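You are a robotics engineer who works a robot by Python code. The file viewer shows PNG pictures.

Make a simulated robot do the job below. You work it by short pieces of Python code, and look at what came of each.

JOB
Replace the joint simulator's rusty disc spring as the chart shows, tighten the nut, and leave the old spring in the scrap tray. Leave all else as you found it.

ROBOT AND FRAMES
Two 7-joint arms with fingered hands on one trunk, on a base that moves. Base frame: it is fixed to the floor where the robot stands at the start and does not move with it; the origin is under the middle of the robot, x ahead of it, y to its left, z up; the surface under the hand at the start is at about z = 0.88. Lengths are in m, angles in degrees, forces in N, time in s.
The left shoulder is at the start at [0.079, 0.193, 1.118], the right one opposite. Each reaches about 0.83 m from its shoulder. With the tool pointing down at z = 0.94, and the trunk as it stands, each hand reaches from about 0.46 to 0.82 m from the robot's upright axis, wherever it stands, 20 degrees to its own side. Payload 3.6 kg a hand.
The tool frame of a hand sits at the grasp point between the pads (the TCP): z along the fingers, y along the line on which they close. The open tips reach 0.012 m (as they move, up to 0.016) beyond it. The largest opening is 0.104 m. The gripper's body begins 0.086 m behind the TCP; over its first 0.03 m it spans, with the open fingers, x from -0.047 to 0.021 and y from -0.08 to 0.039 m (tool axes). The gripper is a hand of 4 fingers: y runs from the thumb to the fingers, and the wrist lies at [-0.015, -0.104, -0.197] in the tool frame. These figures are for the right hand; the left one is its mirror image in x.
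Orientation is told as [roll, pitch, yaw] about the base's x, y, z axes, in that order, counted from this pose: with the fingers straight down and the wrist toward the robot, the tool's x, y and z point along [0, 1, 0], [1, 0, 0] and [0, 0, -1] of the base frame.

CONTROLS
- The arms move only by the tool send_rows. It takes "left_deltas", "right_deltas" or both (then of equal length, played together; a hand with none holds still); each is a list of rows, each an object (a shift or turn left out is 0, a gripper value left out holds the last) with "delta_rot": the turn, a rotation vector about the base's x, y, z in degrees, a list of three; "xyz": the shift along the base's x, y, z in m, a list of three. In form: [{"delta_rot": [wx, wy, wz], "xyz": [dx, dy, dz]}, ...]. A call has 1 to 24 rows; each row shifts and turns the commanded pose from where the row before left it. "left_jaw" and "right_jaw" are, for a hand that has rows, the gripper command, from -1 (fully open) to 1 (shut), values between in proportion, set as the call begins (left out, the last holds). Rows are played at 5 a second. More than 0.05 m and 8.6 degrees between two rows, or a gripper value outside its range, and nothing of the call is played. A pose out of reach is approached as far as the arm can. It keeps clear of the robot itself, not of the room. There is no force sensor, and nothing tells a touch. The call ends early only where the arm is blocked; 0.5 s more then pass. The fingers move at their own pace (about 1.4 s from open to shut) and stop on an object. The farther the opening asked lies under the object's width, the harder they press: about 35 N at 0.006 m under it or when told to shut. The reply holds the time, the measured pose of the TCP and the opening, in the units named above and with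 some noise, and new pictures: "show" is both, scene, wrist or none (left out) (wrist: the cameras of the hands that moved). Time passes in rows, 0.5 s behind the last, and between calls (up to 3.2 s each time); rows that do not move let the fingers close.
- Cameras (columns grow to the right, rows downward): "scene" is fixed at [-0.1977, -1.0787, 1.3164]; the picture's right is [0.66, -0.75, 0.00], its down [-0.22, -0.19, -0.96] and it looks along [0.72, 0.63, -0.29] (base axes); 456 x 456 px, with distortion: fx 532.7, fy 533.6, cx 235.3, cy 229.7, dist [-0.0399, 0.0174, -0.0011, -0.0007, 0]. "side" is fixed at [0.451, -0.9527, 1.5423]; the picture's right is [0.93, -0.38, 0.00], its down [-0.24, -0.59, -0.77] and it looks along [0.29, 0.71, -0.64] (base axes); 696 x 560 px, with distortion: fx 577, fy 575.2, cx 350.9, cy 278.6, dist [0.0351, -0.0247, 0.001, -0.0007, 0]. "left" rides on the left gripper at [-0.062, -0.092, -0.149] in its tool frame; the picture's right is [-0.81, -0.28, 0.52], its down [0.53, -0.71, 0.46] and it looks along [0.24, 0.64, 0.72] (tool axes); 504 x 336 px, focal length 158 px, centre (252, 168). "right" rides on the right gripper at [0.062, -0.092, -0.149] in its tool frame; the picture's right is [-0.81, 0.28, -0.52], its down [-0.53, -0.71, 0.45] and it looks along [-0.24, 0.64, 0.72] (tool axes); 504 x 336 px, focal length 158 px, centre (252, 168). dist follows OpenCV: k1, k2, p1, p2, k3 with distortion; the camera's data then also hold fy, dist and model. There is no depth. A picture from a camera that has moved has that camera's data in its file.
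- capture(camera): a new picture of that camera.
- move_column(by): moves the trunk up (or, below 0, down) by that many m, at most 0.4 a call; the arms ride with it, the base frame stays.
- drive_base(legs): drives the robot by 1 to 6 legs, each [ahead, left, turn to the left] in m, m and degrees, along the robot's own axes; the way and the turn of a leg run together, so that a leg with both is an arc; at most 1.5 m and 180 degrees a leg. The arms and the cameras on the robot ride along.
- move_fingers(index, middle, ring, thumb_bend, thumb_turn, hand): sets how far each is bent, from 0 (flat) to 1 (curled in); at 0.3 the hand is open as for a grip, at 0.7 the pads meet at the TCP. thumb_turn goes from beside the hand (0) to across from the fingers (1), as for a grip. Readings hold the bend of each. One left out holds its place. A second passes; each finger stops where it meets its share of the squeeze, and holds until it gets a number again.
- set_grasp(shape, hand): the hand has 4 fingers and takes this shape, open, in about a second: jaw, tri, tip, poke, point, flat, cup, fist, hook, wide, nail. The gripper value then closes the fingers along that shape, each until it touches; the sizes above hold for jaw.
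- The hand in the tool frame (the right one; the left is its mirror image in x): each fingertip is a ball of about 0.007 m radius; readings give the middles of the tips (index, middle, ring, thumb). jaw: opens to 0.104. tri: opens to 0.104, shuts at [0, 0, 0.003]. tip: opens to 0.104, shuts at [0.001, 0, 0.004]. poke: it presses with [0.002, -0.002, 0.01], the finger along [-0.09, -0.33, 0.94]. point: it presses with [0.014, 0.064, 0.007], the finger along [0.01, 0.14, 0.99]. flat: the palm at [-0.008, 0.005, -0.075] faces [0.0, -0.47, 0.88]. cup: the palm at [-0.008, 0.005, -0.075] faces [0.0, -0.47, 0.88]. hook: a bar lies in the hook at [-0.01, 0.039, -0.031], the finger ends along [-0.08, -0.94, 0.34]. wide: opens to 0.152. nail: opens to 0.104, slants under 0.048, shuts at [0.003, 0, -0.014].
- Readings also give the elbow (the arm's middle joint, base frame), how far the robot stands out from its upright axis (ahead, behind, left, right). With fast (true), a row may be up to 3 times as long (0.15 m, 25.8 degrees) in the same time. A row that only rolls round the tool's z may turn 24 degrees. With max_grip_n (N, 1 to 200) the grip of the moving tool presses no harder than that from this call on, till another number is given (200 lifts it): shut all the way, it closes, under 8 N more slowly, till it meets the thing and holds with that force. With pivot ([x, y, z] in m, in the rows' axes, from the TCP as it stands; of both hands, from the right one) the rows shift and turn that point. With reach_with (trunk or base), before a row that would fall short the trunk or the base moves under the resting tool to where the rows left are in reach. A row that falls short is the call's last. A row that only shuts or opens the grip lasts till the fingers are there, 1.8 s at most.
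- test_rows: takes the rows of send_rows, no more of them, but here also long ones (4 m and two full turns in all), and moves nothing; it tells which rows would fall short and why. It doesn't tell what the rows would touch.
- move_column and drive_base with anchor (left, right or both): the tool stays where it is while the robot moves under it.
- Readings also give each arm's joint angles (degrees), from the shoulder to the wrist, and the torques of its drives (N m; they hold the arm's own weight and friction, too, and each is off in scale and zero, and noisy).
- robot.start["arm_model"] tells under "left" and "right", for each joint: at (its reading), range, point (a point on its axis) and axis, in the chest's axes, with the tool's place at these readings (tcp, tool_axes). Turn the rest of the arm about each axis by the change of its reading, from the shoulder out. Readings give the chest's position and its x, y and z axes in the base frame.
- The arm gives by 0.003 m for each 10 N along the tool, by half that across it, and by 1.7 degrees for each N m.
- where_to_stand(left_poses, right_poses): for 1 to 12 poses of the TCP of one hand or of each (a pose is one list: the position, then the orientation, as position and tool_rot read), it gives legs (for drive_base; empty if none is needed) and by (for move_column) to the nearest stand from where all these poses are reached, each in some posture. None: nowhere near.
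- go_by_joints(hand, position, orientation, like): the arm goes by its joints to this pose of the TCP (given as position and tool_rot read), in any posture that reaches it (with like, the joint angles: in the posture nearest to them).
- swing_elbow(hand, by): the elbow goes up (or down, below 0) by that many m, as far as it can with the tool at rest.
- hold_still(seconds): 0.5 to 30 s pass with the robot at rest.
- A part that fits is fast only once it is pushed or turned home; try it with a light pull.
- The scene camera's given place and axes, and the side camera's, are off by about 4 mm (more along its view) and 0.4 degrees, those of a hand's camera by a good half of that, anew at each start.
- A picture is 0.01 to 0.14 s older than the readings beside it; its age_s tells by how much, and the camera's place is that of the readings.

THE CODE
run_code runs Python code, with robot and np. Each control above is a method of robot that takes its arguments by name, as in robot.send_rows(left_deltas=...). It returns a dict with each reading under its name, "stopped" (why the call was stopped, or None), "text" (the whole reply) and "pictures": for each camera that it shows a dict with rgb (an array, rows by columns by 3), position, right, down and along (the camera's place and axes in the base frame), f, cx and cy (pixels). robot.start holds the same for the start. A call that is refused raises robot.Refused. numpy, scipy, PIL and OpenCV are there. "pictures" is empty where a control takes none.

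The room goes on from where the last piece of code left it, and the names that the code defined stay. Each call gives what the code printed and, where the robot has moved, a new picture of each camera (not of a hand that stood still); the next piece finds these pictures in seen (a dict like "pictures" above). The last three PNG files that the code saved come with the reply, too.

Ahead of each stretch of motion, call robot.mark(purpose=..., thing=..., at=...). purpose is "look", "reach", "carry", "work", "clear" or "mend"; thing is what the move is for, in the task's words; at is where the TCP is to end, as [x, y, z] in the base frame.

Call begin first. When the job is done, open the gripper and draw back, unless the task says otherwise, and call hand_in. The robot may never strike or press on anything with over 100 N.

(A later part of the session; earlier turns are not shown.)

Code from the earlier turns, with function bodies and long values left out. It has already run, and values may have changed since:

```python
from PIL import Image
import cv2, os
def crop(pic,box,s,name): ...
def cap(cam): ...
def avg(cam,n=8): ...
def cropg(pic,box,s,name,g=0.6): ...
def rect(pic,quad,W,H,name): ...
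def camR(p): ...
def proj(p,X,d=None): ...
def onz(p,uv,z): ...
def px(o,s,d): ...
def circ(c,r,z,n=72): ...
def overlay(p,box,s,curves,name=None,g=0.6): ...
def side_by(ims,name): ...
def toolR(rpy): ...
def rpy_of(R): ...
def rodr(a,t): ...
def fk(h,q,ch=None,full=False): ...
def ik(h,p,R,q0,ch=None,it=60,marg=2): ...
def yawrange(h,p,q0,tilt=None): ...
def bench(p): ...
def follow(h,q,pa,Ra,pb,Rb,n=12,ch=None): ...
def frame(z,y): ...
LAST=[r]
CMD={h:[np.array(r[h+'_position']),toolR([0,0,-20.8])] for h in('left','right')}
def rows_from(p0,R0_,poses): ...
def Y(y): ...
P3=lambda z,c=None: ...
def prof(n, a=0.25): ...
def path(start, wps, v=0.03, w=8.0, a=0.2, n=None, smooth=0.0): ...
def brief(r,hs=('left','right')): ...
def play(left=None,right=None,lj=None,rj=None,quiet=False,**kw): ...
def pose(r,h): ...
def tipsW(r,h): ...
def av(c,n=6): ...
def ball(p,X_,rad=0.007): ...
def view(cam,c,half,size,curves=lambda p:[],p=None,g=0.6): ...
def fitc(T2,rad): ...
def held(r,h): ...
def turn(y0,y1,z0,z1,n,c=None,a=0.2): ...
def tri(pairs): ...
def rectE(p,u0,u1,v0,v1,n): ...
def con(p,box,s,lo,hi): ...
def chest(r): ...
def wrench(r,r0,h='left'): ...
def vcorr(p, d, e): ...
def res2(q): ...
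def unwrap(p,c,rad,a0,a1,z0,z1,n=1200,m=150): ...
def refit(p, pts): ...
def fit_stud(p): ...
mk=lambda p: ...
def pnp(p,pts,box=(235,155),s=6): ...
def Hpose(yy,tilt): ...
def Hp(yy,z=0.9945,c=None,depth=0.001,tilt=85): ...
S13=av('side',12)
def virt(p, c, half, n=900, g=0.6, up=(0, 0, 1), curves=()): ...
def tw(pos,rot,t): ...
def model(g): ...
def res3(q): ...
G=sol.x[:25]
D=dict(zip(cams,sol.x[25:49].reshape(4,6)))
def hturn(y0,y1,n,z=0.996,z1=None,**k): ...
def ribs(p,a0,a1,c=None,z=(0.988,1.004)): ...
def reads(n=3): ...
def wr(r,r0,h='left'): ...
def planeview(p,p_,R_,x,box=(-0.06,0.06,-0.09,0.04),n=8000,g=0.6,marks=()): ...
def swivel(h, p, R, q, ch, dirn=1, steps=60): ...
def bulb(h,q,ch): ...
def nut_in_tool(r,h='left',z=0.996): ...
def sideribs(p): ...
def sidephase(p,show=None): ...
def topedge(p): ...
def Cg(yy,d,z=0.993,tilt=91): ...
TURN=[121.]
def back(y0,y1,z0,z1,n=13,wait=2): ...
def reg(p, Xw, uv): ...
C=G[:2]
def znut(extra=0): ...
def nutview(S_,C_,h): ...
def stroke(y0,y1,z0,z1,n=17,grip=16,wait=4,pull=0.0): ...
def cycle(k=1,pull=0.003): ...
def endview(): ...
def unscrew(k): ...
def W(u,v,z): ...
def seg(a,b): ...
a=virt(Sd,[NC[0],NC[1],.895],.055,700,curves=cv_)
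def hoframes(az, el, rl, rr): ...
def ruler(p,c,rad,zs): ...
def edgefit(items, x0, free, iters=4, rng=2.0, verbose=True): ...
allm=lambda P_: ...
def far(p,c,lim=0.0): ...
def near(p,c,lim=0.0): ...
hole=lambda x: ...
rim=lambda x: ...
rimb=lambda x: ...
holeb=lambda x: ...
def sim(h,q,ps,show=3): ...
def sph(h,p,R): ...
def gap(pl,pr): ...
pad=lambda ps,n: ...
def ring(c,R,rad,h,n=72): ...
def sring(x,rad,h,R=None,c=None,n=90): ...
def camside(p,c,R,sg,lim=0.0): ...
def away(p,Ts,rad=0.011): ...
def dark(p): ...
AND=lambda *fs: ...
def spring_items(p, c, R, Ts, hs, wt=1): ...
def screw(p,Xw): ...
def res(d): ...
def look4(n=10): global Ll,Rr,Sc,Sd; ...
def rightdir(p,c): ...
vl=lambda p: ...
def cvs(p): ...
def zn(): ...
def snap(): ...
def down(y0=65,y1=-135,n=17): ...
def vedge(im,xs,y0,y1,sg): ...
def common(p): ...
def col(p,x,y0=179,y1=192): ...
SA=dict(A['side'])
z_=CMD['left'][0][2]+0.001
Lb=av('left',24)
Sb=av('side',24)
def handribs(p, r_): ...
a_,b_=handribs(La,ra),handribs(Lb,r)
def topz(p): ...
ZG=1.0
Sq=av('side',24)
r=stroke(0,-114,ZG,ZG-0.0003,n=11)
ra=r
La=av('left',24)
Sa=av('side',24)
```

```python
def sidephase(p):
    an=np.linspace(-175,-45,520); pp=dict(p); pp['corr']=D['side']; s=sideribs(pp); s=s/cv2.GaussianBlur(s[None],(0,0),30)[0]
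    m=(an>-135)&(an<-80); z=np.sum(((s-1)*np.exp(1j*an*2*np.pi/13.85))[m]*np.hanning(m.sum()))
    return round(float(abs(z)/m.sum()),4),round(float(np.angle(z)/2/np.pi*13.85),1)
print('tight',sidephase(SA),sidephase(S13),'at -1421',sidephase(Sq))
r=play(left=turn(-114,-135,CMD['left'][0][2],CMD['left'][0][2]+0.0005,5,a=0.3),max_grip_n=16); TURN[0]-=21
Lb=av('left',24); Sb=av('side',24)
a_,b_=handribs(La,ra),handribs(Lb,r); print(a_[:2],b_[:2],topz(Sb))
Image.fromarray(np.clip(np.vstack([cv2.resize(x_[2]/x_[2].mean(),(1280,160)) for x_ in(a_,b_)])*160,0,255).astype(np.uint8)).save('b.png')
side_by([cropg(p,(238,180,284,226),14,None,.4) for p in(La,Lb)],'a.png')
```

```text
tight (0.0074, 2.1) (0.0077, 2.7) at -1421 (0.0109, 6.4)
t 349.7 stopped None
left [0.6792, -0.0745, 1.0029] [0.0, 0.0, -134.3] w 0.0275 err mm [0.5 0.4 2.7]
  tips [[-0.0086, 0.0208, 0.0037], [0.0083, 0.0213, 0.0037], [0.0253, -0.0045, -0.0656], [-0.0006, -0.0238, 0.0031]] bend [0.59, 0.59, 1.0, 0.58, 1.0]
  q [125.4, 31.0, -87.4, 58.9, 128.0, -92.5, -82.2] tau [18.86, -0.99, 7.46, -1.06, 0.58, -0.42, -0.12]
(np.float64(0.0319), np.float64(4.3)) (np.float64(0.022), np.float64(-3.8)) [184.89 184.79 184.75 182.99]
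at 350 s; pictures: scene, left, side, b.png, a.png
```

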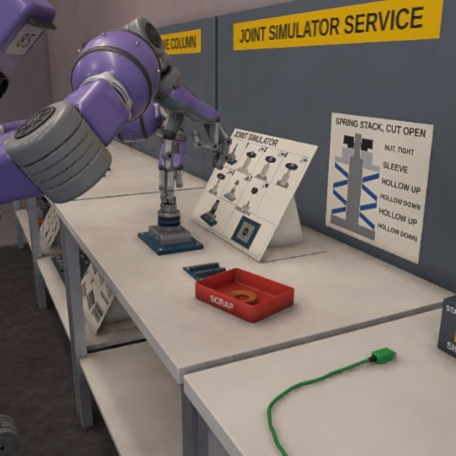

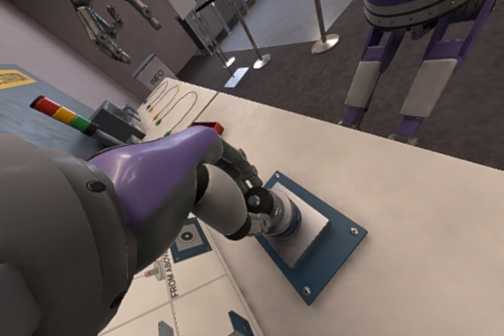

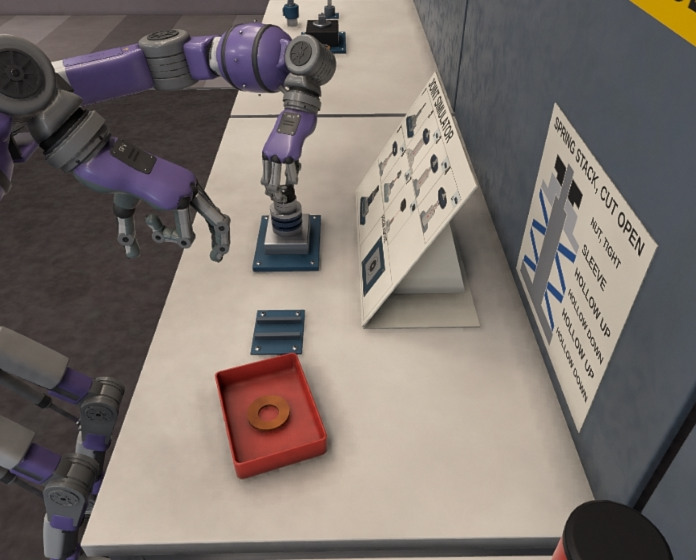

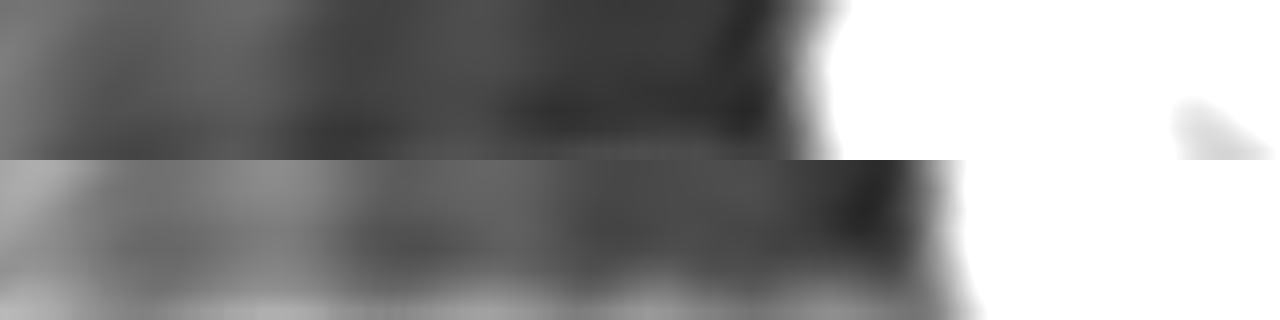

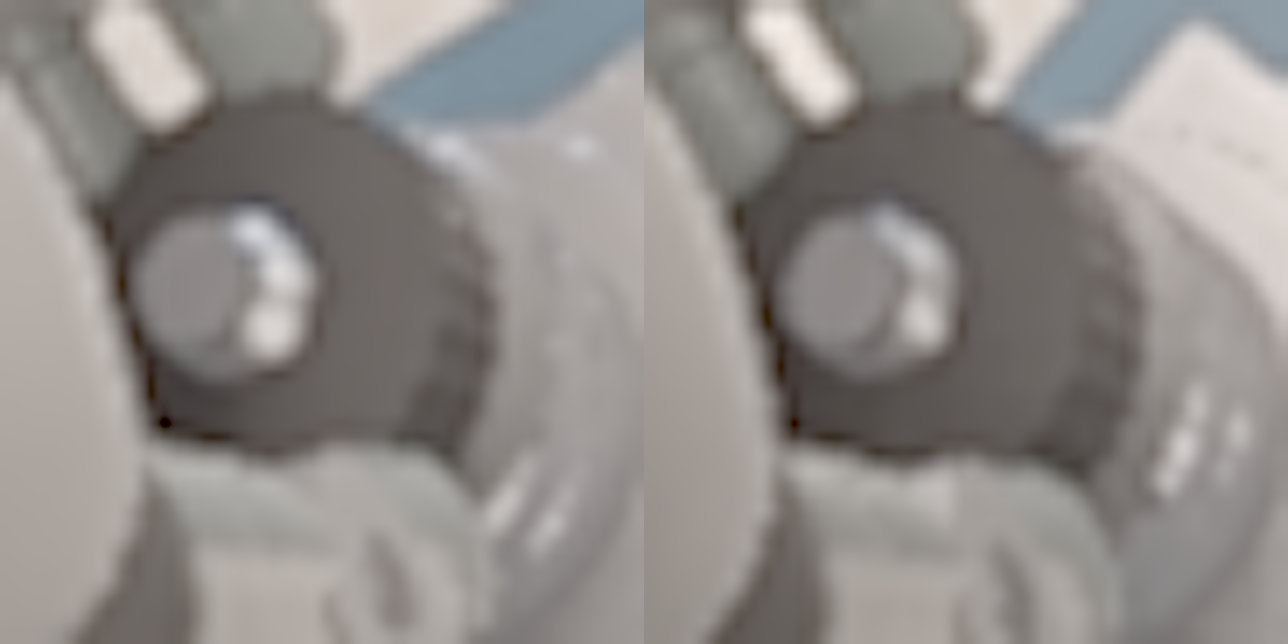

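```python
ch=chest(r); qL=np.array(r['left_joint angles'])
PRE=Hp(-146,z=1.002,depth=0.052,tilt=85)
pl=[CMD['left']]*2+path(CMD['left'],[(P3(1.02),Y(-135)),PRE],v=0.012,w=6.5,a=0.25,smooth=0.8)
print(len(pl)); q1=sim('left',qL,pl,2)
t=robot.test_rows(left_deltas=rows_from(*CMD['left'],pl)); print(t['text'])
prev=PRE; q=q1
for ps in [Cg(-142,0.007,0.9925),Cg(-142,0.029,0.989),Cg(-160,0.029,0.989),Cg(-180,0.029,0.989)]:
    q,e,mm=follow('left',q,*prev,*ps,n=6,ch=ch); prev=ps; print(q.round(0),round(e,4),round(mm),[x.round(3) for x in bulb('left',q,ch)])
for i in (11,12,13,35,36,37,38,39,40,46): x_=LAST[i]; print(i,[x.round(3) for x in bulb('left',x_['left_joint angles'],chest(x_))],x_['left_fingertips'],x_['left_joint torques'])
```

```text
22
l 0 [0.66  0.177 1.   ] [125.  31. -87.  58. 128. -93. -83.] 0.0 [array([0.62, 0.32, 1.18]), array([0.45, 0.37, 1.16])]
l 2 [0.66  0.177 1.001] [126.  31. -87.  58. 128. -93. -83.] 0.0 [array([0.62, 0.32, 1.19]), array([0.45, 0.37, 1.16])]
l 4 [0.66  0.177 1.011] [126.  31. -87.  58. 128. -94. -83.] 0.0 [array([0.62, 0.32, 1.19]), array([0.45, 0.37, 1.17])]
l 6 [0.657 0.179 1.019] [127.  35. -86.  65. 128. -90. -83.] 0.0 [array([0.6 , 0.33, 1.2 ]), array([0.44, 0.39, 1.17])]
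l 8 [0.651 0.183 1.017] [124.  45. -82.  80. 127. -79. -88.] 0.0 [array([0.57, 0.36, 1.19]), array([0.41, 0.44, 1.15])]
l 10 [0.644 0.187 1.015] [119.  54. -79.  91. 126. -68. -95.] 0.0 [array([0.53, 0.39, 1.17]), array([0.37, 0.47, 1.14])]
l 12 [0.638 0.192 1.013] [ 113.   62.  -75.  100.  128.  -57. -106.] 0.0 [array([0.5 , 0.41, 1.15]), array([0.34, 0.5 , 1.12])]
l 14 [0.631 0.196 1.011] [ 104.   68.  -71.  106.  134.  -48. -122.] 0.0 [array([0.47, 0.43, 1.12]), array([0.3 , 0.51, 1.1 ])]
l 16 [0.625 0.201 1.009] [  92.   72.  -65.  109.  146.  -41. -145.] 0.0001 [array([0.44, 0.45, 1.09]), array([0.28, 0.52, 1.09])]
l 18 [0.62  0.204 1.007] [  81.   73.  -59.  109.  158.  -39. -167.] 0.0 [array([0.43, 0.46, 1.06]), array([0.26, 0.53, 1.08])]
l 20 [0.617 0.206 1.007] [  64.   70.  -40.  108.  155.  -42. -170.] 0.0 [array([0.42, 0.46, 1.04]), array([0.25, 0.52, 1.04])]
l 21 [0.617 0.206 1.007] [  62.   69.  -37.  108.  154.  -43. -170.] 0.0 [array([0.42, 0.46, 1.04]), array([0.25, 0.52, 1.04])]
every row is in reach
left fingertips at the last pose, as now bent (base frame): [[0.633, -0.047, 0.999], [0.634, -0.048, 1.016], [0.617, 0.023, 1.039], [0.671, -0.021, 1.007]]
[  61.   55.  -34.  102.  143.  -39. -170.] 0.0002 2 [array([0.454, 0.417, 0.99 ]), array([0.285, 0.481, 0.982])]
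[  65.   51.  -37.   98.  141.  -40. -169.] 0.0001 3 [array([0.472, 0.405, 0.986]), array([0.304, 0.468, 0.977])]
[  71.   41.  -33.   80.  139.  -70. -170.] 0.0 2 [array([0.523, 0.402, 0.982]), array([0.345, 0.43 , 0.968])]
[  81.   24.  -20.   54.  125. -105. -170.] 0.0001 2 [array([0.587, 0.372, 0.982]), array([0.408, 0.356, 0.976])]
11 [array([0.39 , 0.442, 1.032]), array([0.234, 0.533, 1.042])] [[-0.0097, 0.0383, 0.0036], [0.0088, 0.0395, 0.0038], [0.0247, -0.0064, -0.0557], [0.0, -0.0406, 0.0028]] [8.99, 6.6, 8.99, 0.7, 0.47, 0.15, 0.03]
12 [array([0.465, 0.427, 1.009]), array([0.298, 0.492, 0.989])] [[-0.0005, 0.0361, 0.004], [0.0093, -0.0038, -0.0473], [0.0253, -0.007, -0.0548], [-0.0002, -0.0377, 0.003]] [12.63, 5.48, 9.04, 2.93, 0.85, 0.43, 0.06]
13 [array([0.466, 0.426, 1.01 ]), array([0.299, 0.492, 0.989])] [[-0.0024, 0.0212, 0.0045], [0.0091, -0.0042, -0.0497], [0.0253, -0.0069, -0.0585], [-0.0006, -0.0243, 0.0038]] [10.96, 5.27, 7.15, 1.78, 0.48, -0.1, 0.07]
35 [array([0.582, 0.396, 0.981]), array([0.403, 0.382, 0.964])] [[-0.0001, 0.0352, 0.0037], [0.0091, -0.0036, -0.0485], [0.0252, -0.0066, -0.0561], [0.0003, -0.0369, 0.0033]] [16.92, 1.53, 4.57, 5.78, 1.18, 0.47, 0.06]
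36 [array([0.583, 0.388, 0.981]), array([0.403, 0.376, 0.965])] [[-0.0005, 0.0148, 0.0015], [0.0073, -0.0005, -0.0601], [0.0254, -0.0054, -0.0664], [-0.0014, -0.0183, 0.002]] [14.23, -5.24, -1.18, 4.93, -2.03, 2.53, 0.09]
37 [array([0.561, 0.395, 0.976]), array([0.382, 0.392, 0.951])] [[-0.0018, 0.0128, 0.0027], [0.0088, -0.0008, -0.0615], [0.0254, -0.0054, -0.0664], [-0.0006, -0.0182, 0.0019]] [14.3, -4.17, -0.15, 3.2, -2.29, 3.03, 0.06]
38 [array([0.458, 0.39 , 0.959]), array([0.291, 0.433, 0.905])] [[-0.0014, 0.0117, 0.0016], [0.0091, -0.0014, -0.0624], [0.0254, -0.0054, -0.0664], [-0.0006, -0.0182, 0.0019]] [12.83, 1.89, 4.38, -5.0, -2.25, 2.5, 0.05]
39 [array([0.457, 0.391, 0.96 ]), array([0.29 , 0.433, 0.906])] [[-0.0015, 0.0119, 0.0017], [0.0089, -0.001, -0.0625], [0.0254, -0.0054, -0.0664], [-0.0006, -0.0182, 0.0019]] [13.39, 4.0, 8.68, 2.71, 0.73, 1.23, 0.09]
40 [array([0.515, 0.417, 0.988]), array([0.341, 0.431, 0.941])] [[-0.0002, 0.035, 0.0041], [0.0087, -0.0033, -0.0466], [0.0254, -0.0068, -0.0559], [-0.0001, -0.0352, 0.0024]] [14.52, 4.87, 6.5, 4.57, 1.04, 0.5, 0.12]
46 [array([0.446, 0.409, 0.986]), array([0.282, 0.463, 0.932])] [[0.0, 0.0235, 0.0042], [0.0085, -0.0031, -0.0584], [0.0242, -0.0058, -0.0655], [0.0002, -0.0224, 0.0025]] [11.38, 4.27, 6.69, 5.4, 1.16, 0.43, 0.02]
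at 350 s; pictures: scene, side
```

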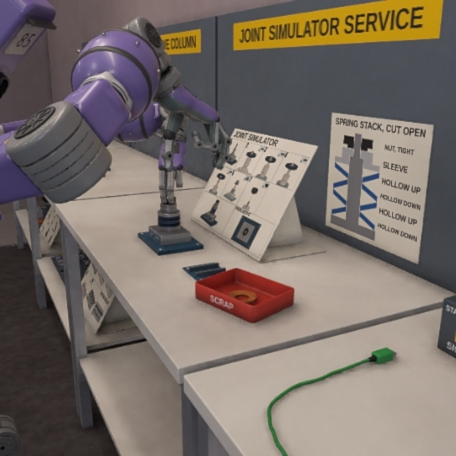

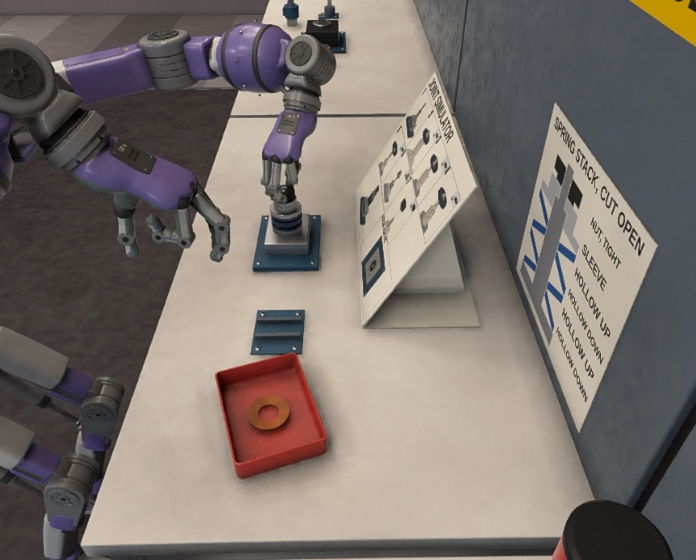

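```python
robot.mark(purpose='reach',thing='nut, from the side, to tighten it',at=[float(x) for x in P3(0.9925)])
r=play(left=pl,lj=-0.1)
r=robot.set_grasp(shape='tip',hand='left'); LAST.append(r); brief(r,['left']); print([x.round(3) for x in bulb('left',r['left_joint angles'],chest(r))])
S1=av('side',32); print(sidephase(S1),topedge(S1),topz(S1)); print('tight',sidephase(SA),topedge(SA),topz(SA))
C1=av('scene',16); L1=av('left',12)
side_by([cropg(p,(264,172,310,232),10,None,.55) for p in(SA,Sq,S1)],'b.png')
virt(L1,P3(.985,C),.045,800,g=.5).save('a.png')
```

```text
t 355.6 stopped None
left [0.6481, -0.0321, 1.0089] [84.9, 0.2, -145.7] w 0.0576 err mm [-1.6 -0.1  2.4]
  tips [[-0.0088, 0.0355, 0.0045], [0.0101, 0.0354, 0.0043], [0.0255, -0.0079, -0.0549], [0.0, -0.0373, 0.0032]] bend [0.48, 0.48, 0.95, 0.47, 1.0]
  q [64.9, 70.5, -42.0, 108.7, 156.9, -41.3, -172.5] tau [10.54, 6.16, 8.79, 1.5, 0.8, 0.16, 0.1]
t 356.5 stopped None
left [0.6481, -0.0324, 1.009] [84.7, 0.0, -145.9] w 0.0958 err mm [-1.6 -0.4  2.5]
  tips [[-0.0012, 0.0558, 0.0036], [0.0085, -0.0039, -0.0433], [0.0255, -0.0079, -0.0549], [0.0001, -0.059, 0.0022]] bend [0.32, 0.9, 0.95, 0.33, 0.98]
  q [65.0, 70.4, -42.1, 108.7, 156.8, -41.2, -172.4] tau [9.88, 6.43, 9.11, 1.44, 0.86, 0.17, 0.0]
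[array([0.42 , 0.457, 1.04 ]), array([0.253, 0.524, 1.049])]
(0.007, 6.3) [186.3  185.96 185.62 185.01] [184.93 184.64 184.81 184.69]
tight (0.0074, 2.1) [186.2  185.86 185.38 184.86] [184.79 184.63 184.61 184.66]
at 368 s; pictures: scene, left, side, b.png, a.png
```

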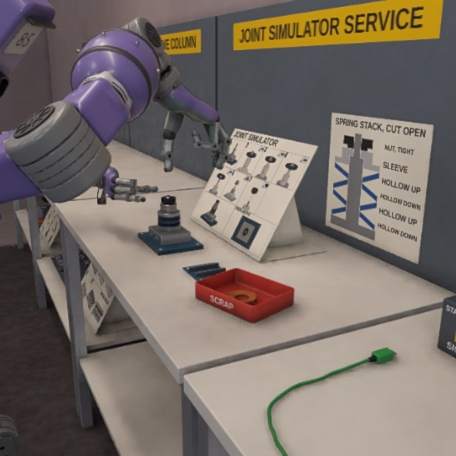

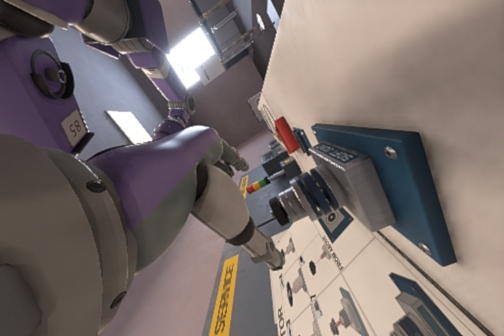

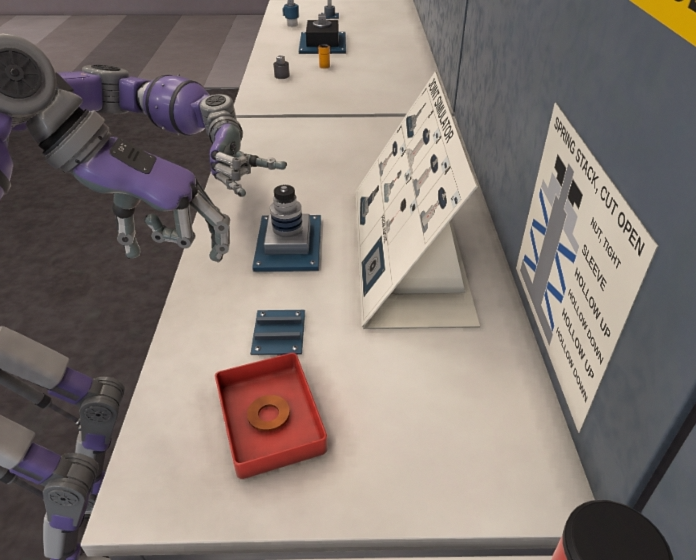

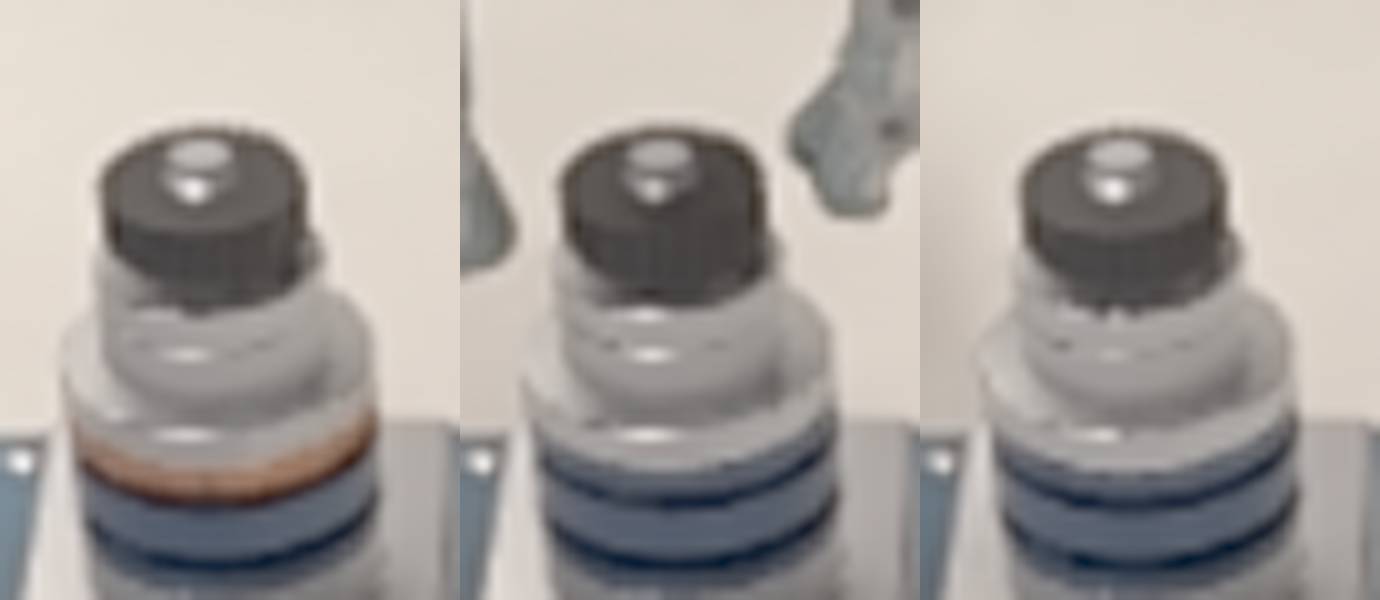

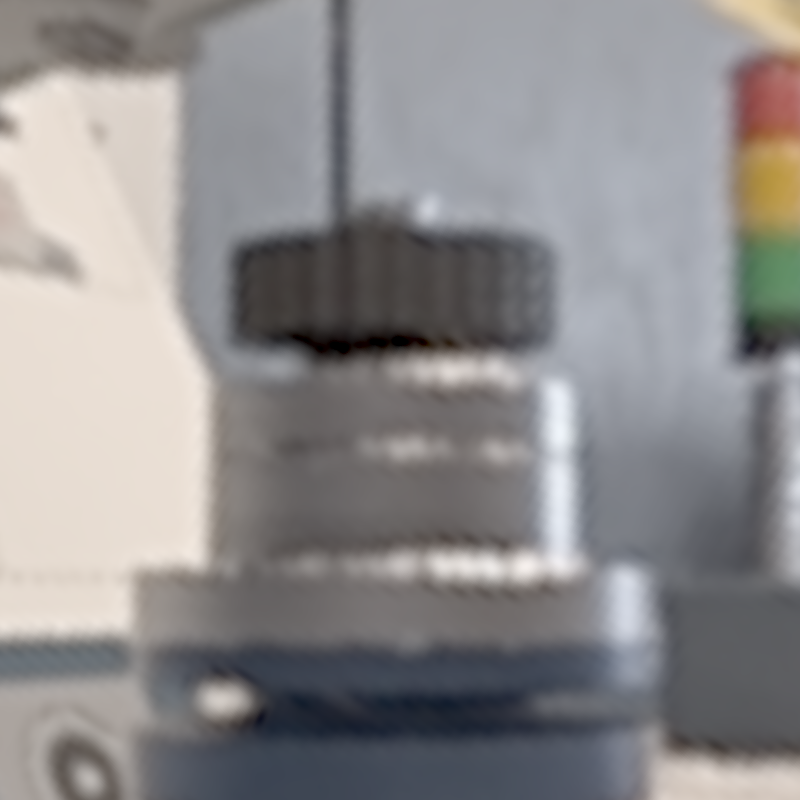

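```python
YY=-142
pl=path(CMD['left'],[Cg(YY,-0.02,0.9945),Cg(YY,0.007,0.9925)],v=0.009,w=3,a=0.3,smooth=0.5)
t=robot.test_rows(left_deltas=rows_from(*CMD['left'],pl)); print(len(pl),t['text'])
def st(r):
    print('nut in tool',(nut_in_tool(r)*1000).round(1),'bulb,elbow',[x.round(3) for x in bulb('left',r['left_joint angles'],chest(r))])
if 'every row' in t['text']:
    r=play(left=pl,lj=-0.1); st(r); rfree=r
    side_by([virt(av(c,6),P3(.995,C),.06,460,g=.55) for c in('side','scene','left')],'a.png')
```

```text
10 every row is in reach
left fingertips at the last pose, as now bent (base frame): [[0.641, -0.117, 0.995], [0.657, -0.041, 1.003], [0.654, -0.033, 1.019], [0.73, -0.046, 0.995]]
t 372.9 stopped None
left [0.6822, -0.0801, 0.9939] [91.1, 0.0, -141.9] w 0.0568 err mm [-0.8  0.3  1.3]
  tips [[0.0003, 0.0354, 0.0038], [0.0089, -0.0045, -0.0478], [0.0255, -0.0079, -0.0549], [-0.0004, -0.037, 0.0038]] bend [0.48, 0.93, 0.95, 0.48, 1.0]
  q [58.2, 51.8, -29.1, 102.3, 136.9, -41.0, -165.4] tau [11.37, 5.38, 8.36, 2.88, 0.79, 0.48, 0.02]
nut in tool [ 2.2 -0.5 -6.2] bulb,elbow [array([0.452, 0.412, 0.987]), array([0.283, 0.473, 0.969])]
at 373 s; pictures: scene, left, side, a.png
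```

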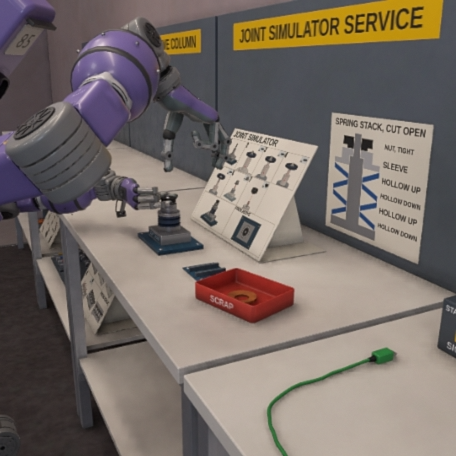

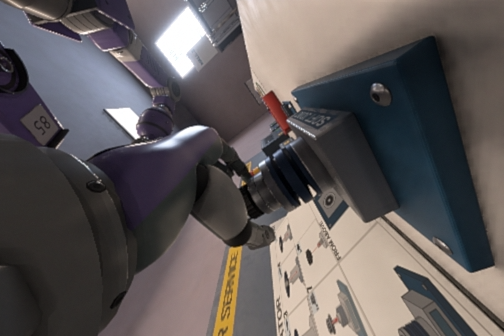

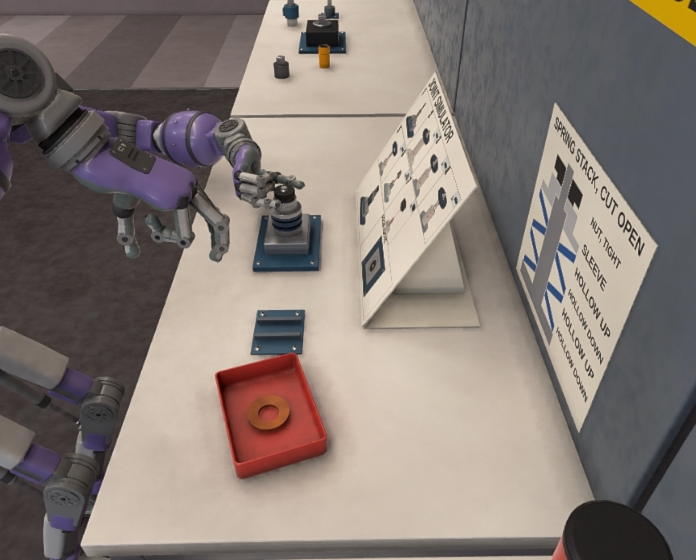

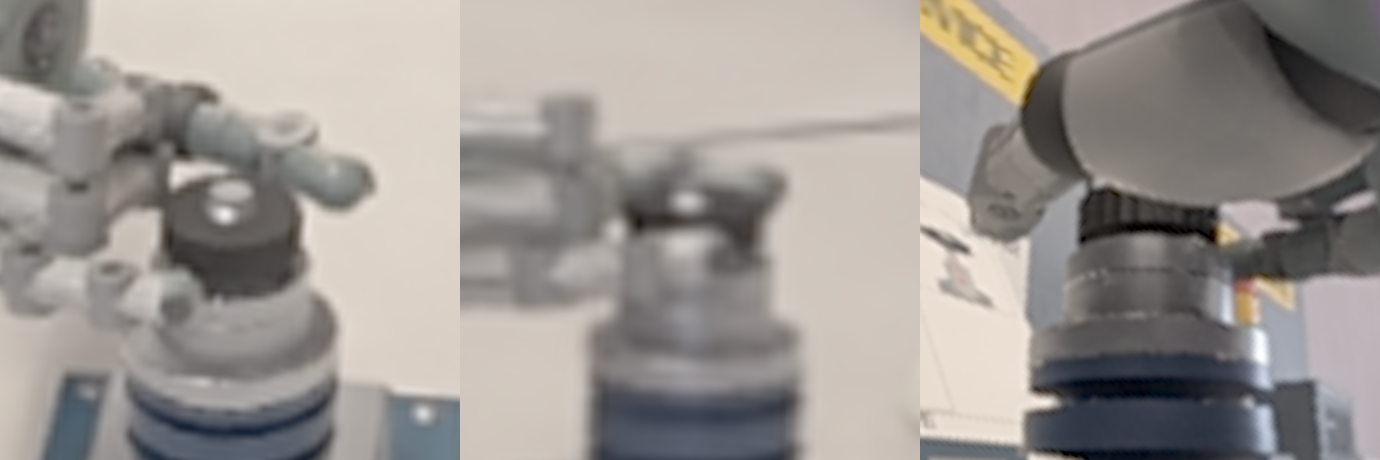

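```python
def cage(yy):
    seq=[(0.008,.9925),(0.011,.9925),(0.014,.9925),(0.017,.9922),(0.018,.9918),(0.021,.991),(0.025,.990),(0.028,.9893),(0.029,.989)]
    r=play(left=[Cg(yy,d,z) for d,z in seq],lj=1,max_grip_n=200); st(r); return r
robot.mark(purpose='work',thing='nut: tighten it',at=[float(x) for x in Cg(-180,0.029,0.989)[0]])
r=cage(YY); w_=wr(r,rfree); rc=r
Sa=av('side',16); La=av('left',16); print(sidephase(Sa))
side_by([virt(p,P3(.995,C),.05,460,g=.55) for p in(Sa,av('scene',6),La)],'a.png')
```

```text
t 376.4 stopped None
left [0.695, -0.097, 0.9985] [90.8, 0.1, -141.5] w 0.0228 err mm [-1.6  0.7  9. ]
  tips [[-0.0031, 0.0037, -0.0015], [0.0094, -0.0005, -0.0609], [0.0249, -0.0042, -0.0662], [-0.0018, -0.0113, -0.0008]] bend [0.73, 1.0, 1.0, 0.62, 1.0]
  q [58.4, 43.2, -22.9, 98.7, 124.5, -46.3, -157.2] tau [5.67, 4.22, 0.56, 0.8, -1.16, -0.45, 0.19]
nut in tool [ -2.1  -1.  -27.5] bulb,elbow [array([0.468, 0.393, 0.978]), array([0.298, 0.441, 0.943])]
dtau [-5.7  -1.16 -7.8  -2.08 -1.95 -0.93  0.17] F [  0.3 -11.  -13.8] M [ 0.1  -0.3   0.66] sd Mz 0.41
(0.007, -6.7)
at 376 s; pictures: scene, left, side, a.png
```

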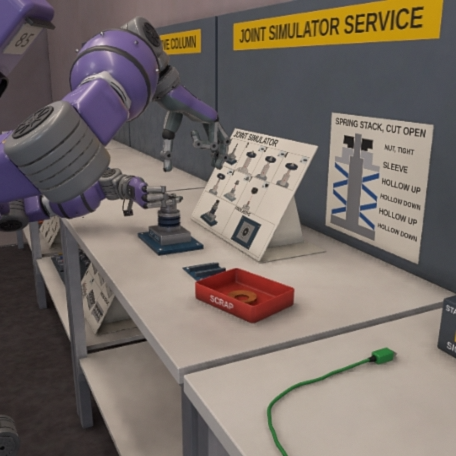

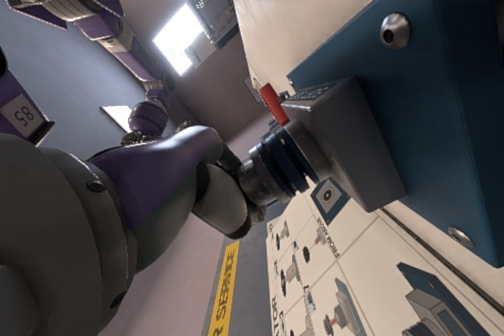

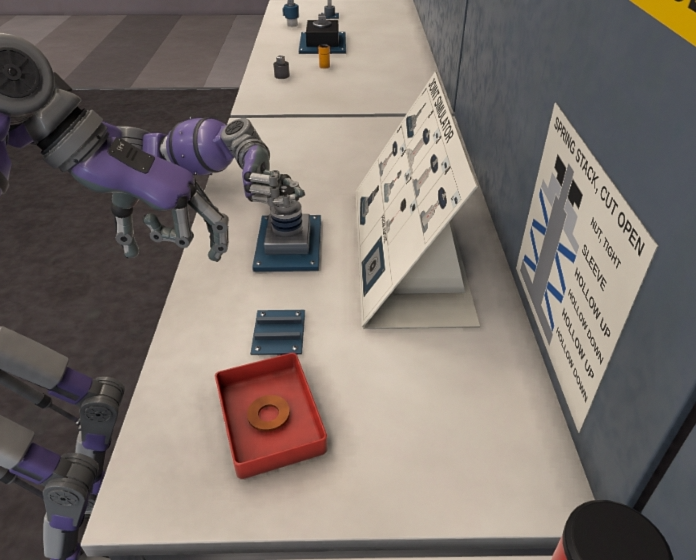

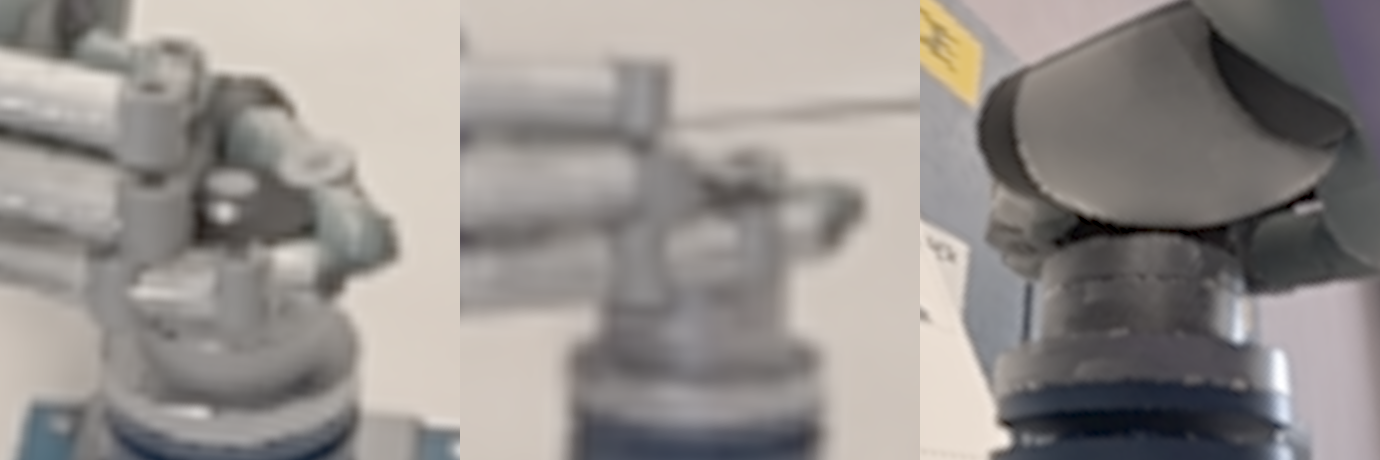

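```python
def cturn(y0,y1,n,d=0.029,z=0.9895): return [Cg(y0+(y1-y0)*t,d,z) for t in prof(n,0.25)]
pl=cturn(YY,YY-36,10)
r=play(left=pl); st(r); rt=r
print('q7 limit',r["left joints allow a turn about the tool's z of"])
Sb=av('side',16); Lb=av('left',8)
side_by([virt(p,P3(.995,C),.05,460,g=.55) for p in(Sb,av('scene',6),Lb)],'a.png')
x35=LAST[35]; w_=wr(r,x35)
```

```text
t 378.8 stopped None
left [0.6792, -0.1027, 0.9994] [90.9, 0.6, -176.8] w 0.0211 err mm [-0.5  1.2  9.4]
  tips [[-0.0028, 0.0014, -0.0026], [0.009, -0.0002, -0.0595], [0.0249, -0.0042, -0.0662], [-0.0019, -0.0117, -0.0007]] bend [0.73, 1.0, 1.0, 0.58, 1.0]
  q [80.4, 29.0, -26.3, 59.3, 131.0, -97.7, -170.0] tau [10.12, 2.29, 0.58, 2.03, -1.81, -0.09, 0.3]
nut in tool [ -3.   -1.  -27.8] bulb,elbow [array([0.575, 0.381, 0.99 ]), array([0.395, 0.377, 0.979])]
q7 limit [10.0, -190.0]
dtau [-6.8   0.76 -3.99 -3.75 -2.99 -0.56  0.24] F [  6.8  -0.5 -14.7] M [-0.26 -0.06 -1.4 ] sd Mz 0.66
at 379 s; pictures: scene, left, side, a.png
```

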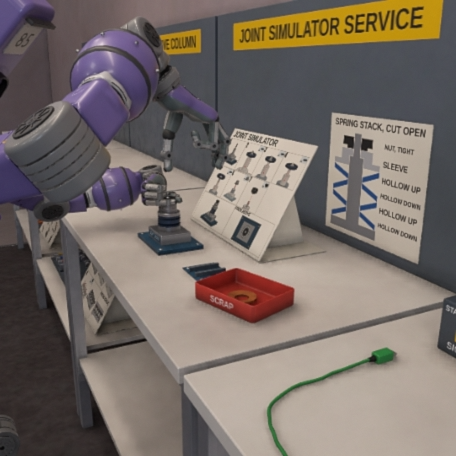

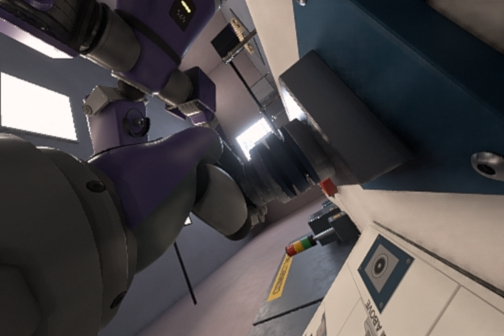

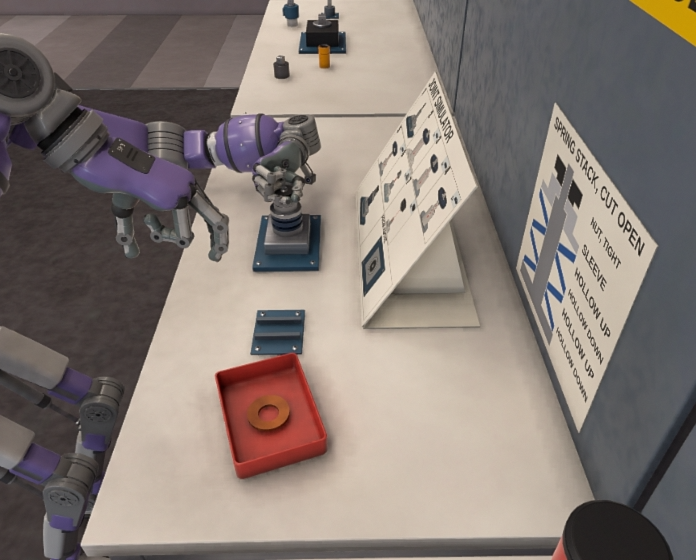

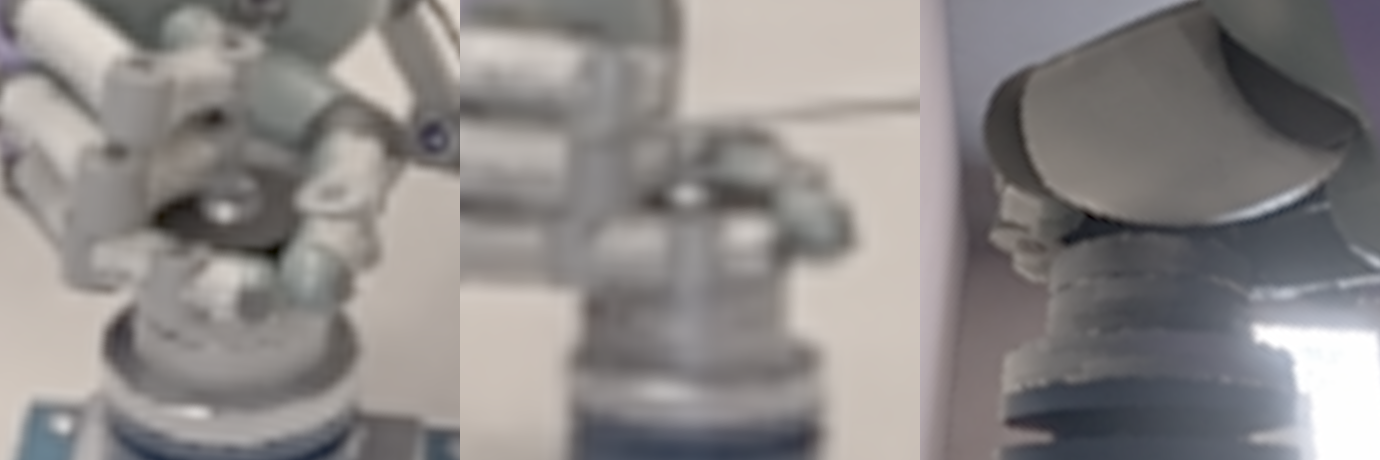

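```python
def uncage(y_from,y_to,d_end=-0.008):
    r=play(left=[Cg(y_from+1,0.028,0.994),Cg(y_from+1.5,0.027,0.9975)],quiet=True)
    pl=[CMD['left']]*2+path(CMD['left'],[Cg(y_from+8,0.012,0.9975),Cg(y_to,d_end,0.9945)],v=0.008,w=5,a=0.25,smooth=0.6)
    r=play(left=pl,lj=-0.1); st(r); return r
r=uncage(YY-36,YY); rfree=r
S2=av('side',32); L2=av('left',12); print(sidephase(S2),topedge(S2),topz(S2))
def ribimg(p):
    pp=dict(p); pp['corr']=D['side']; u=unwrap(pp,G[:2],.018,-175,-45,.9905,1.002,n=1300,m=110); return np.clip((u/cv2.GaussianBlur(u,(0,0),60)-1)*900+128,0,255)
Image.fromarray(np.vstack([ribimg(p) for p in(SA,Sq,S1,S2)]).astype(np.uint8)).save('a.png')
side_by([cropg(p,(264,172,310,232),10,None,.55) for p in(S1,S2)]+[virt(L2,P3(.99,C),.035,600,g=.5)],'b.png')
```

```text
t 383.6 stopped None
left [0.6734, -0.069, 0.9972] [90.8, 0.2, -142.0] w 0.0566 err mm [-0.4 -0.4  2.8]
  tips [[-0.0007, 0.0359, 0.0038], [0.0087, -0.0044, -0.0467], [0.0241, -0.0074, -0.0568], [-0.0001, -0.0369, 0.0025]] bend [0.48, 0.93, 0.95, 0.49, 1.0]
  q [48.7, 40.9, -10.5, 104.8, 118.9, -52.5, -153.0] tau [10.46, 5.71, 6.92, 4.9, 0.92, 0.52, 0.0]
nut in tool [-1.3 -0.5  7.9] bulb,elbow [array([0.439, 0.402, 0.968]), array([0.268, 0.437, 0.921])]
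(0.0057, 3.6) [186.32 186.01 185.42 185.05] [186.62 186.07 184.78 182.32]
at 384 s; pictures: scene, left, side, a.png, b.png
```

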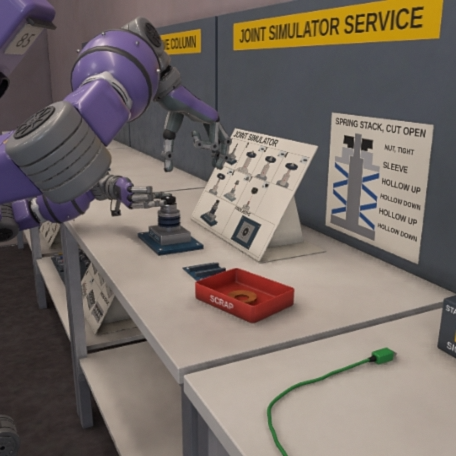

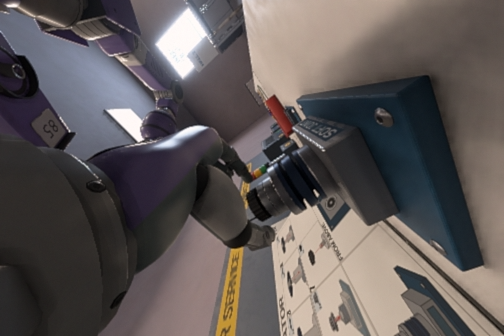

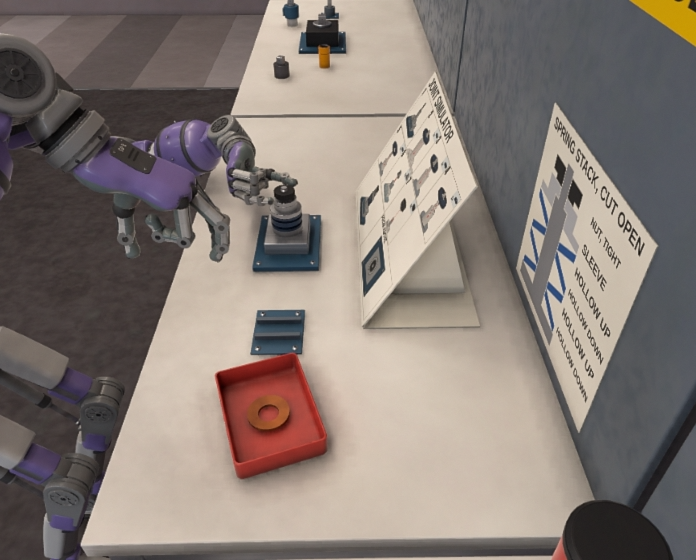

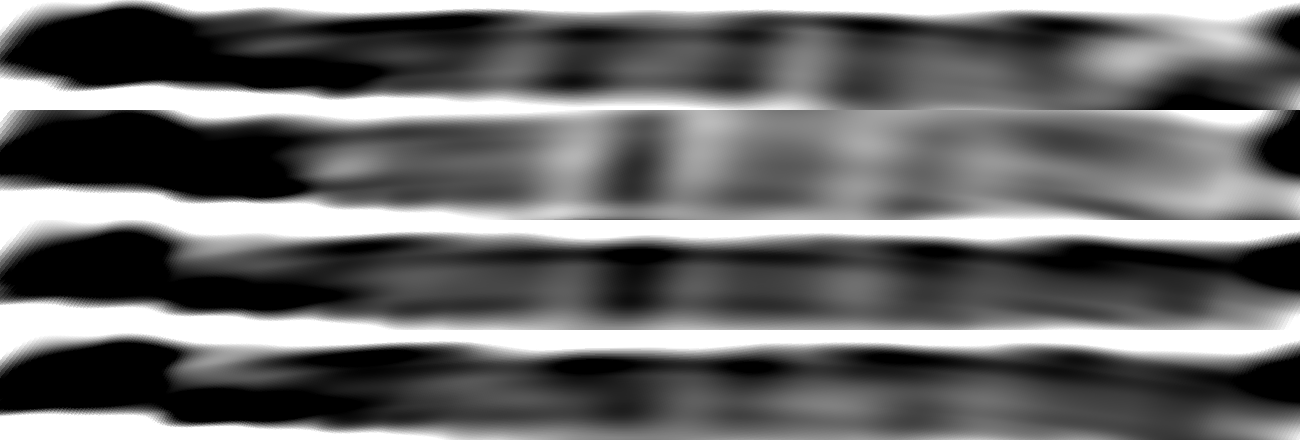

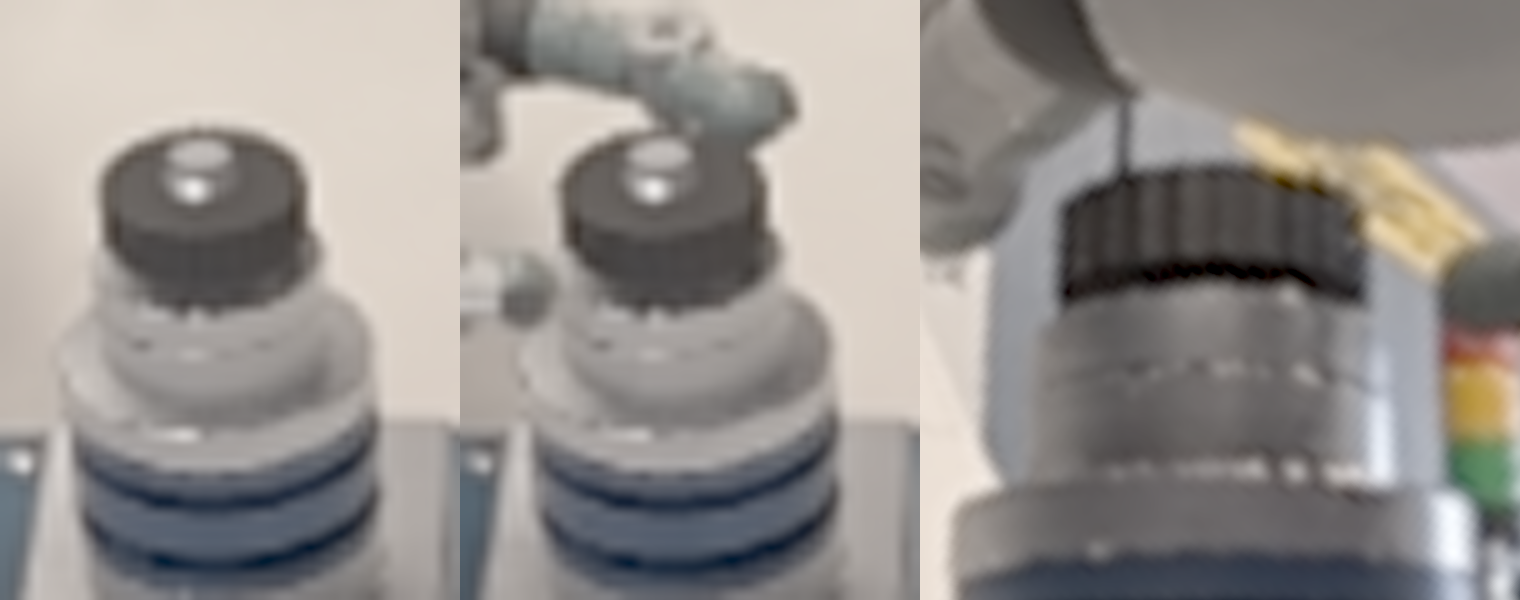

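```python
def vgray(p,c,half,n):
    return np.array(virt(p,c,half,n,g=1.0)).astype(float).mean(2)
def leftphase(p,show=None):
    # centre the picture on the nut's outline, then read the ribs by world angle
    c=P3(.996,C); n=480; half=.03; g=vgray(p,c,half,n); k=2*half/n
    rows=g[n//2-12:n//2+12].mean(0); dk=np.percentile(rows[n//2-80:n//2+80],50); gr=np.gradient(cv2.GaussianBlur(rows[None],(0,0),3)[0])
    xl=60+np.argmin(gr[60:130]); xr=350+np.argmax(gr[350:430]); off=((xl+xr+1)/2-n/2)*k
    d=c-p['position']; az=np.degrees(np.arctan2(-d[1],-d[0])); rd=rightdir(p,c); cc=c[:2]+rd*off
    an=np.linspace(az-48,az+48,480); u=unwrap(p,cc,.018,an[0],an[-1],.9935,.9985,n=480,m=24); s=u.mean(0); s=s/cv2.GaussianBlur(s[None],(0,0),40)[0]-1
    z=np.sum(s*np.exp(1j*an*2*np.pi/13.85)*np.hanning(480))
    if show is not None: show.append(np.clip((cv2.resize(u,(960,96))/u.mean()-1)*300+128,0,255))
    return round(az,1),round((xr-xl)*k*1000,1),round(off*1000,2),round(abs(z)/480,4),round(np.angle(z)/2/np.pi*13.85,1)
sh=[]; print(leftphase(L1,sh),leftphase(L2,sh)); Image.fromarray(np.vstack(sh).astype(np.uint8)).save('a.png')
def shift(p,q,box):
    f=lambda x:np.log(x['f32'].mean(2)[box[1]:box[3],box[0]:box[2]]+10)
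    A1,B1=f(p),f(q); gy,gx=np.gradient((A1+B1)/2); M=np.stack([gx.ravel(),gy.ravel(),np.ones(gx.size),((A1+B1)/2).ravel()],1)
    return np.linalg.lstsq(M,(A1-B1).ravel(),rcond=None)[0][:2].round(3)
for nm,p in [('S13',S13),('-1421',Sq),('S1',S1),('S2',S2)]:
    print(nm,'nut',shift(SA,p,(273,183,281,191)),'stud',shift(SA,p,(281,186,288,193)),'sleeve groove',shift(SA,p,(277,204,294,210)),'flange',shift(SA,p,(268,200,275,210)),'plate',shift(SA,p,(250,250,325,275)))
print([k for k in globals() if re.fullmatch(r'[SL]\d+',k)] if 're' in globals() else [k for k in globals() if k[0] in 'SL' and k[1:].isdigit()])
```

```text
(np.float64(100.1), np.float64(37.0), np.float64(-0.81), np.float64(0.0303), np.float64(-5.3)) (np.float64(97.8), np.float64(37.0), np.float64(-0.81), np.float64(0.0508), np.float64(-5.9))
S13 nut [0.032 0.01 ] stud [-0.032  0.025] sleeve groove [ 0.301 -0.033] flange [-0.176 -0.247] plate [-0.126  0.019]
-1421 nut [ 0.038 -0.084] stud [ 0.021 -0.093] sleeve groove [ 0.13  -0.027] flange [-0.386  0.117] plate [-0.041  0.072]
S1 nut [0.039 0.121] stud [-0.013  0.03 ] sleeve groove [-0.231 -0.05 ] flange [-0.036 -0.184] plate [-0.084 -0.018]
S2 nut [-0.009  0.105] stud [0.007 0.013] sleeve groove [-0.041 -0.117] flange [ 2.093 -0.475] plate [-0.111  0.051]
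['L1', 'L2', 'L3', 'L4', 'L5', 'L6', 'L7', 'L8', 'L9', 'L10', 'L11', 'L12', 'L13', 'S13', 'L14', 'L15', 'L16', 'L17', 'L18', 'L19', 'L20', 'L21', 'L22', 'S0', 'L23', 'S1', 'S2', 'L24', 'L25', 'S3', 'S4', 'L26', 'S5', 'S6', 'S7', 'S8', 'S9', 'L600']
at 384 s; pictures: a.png
```

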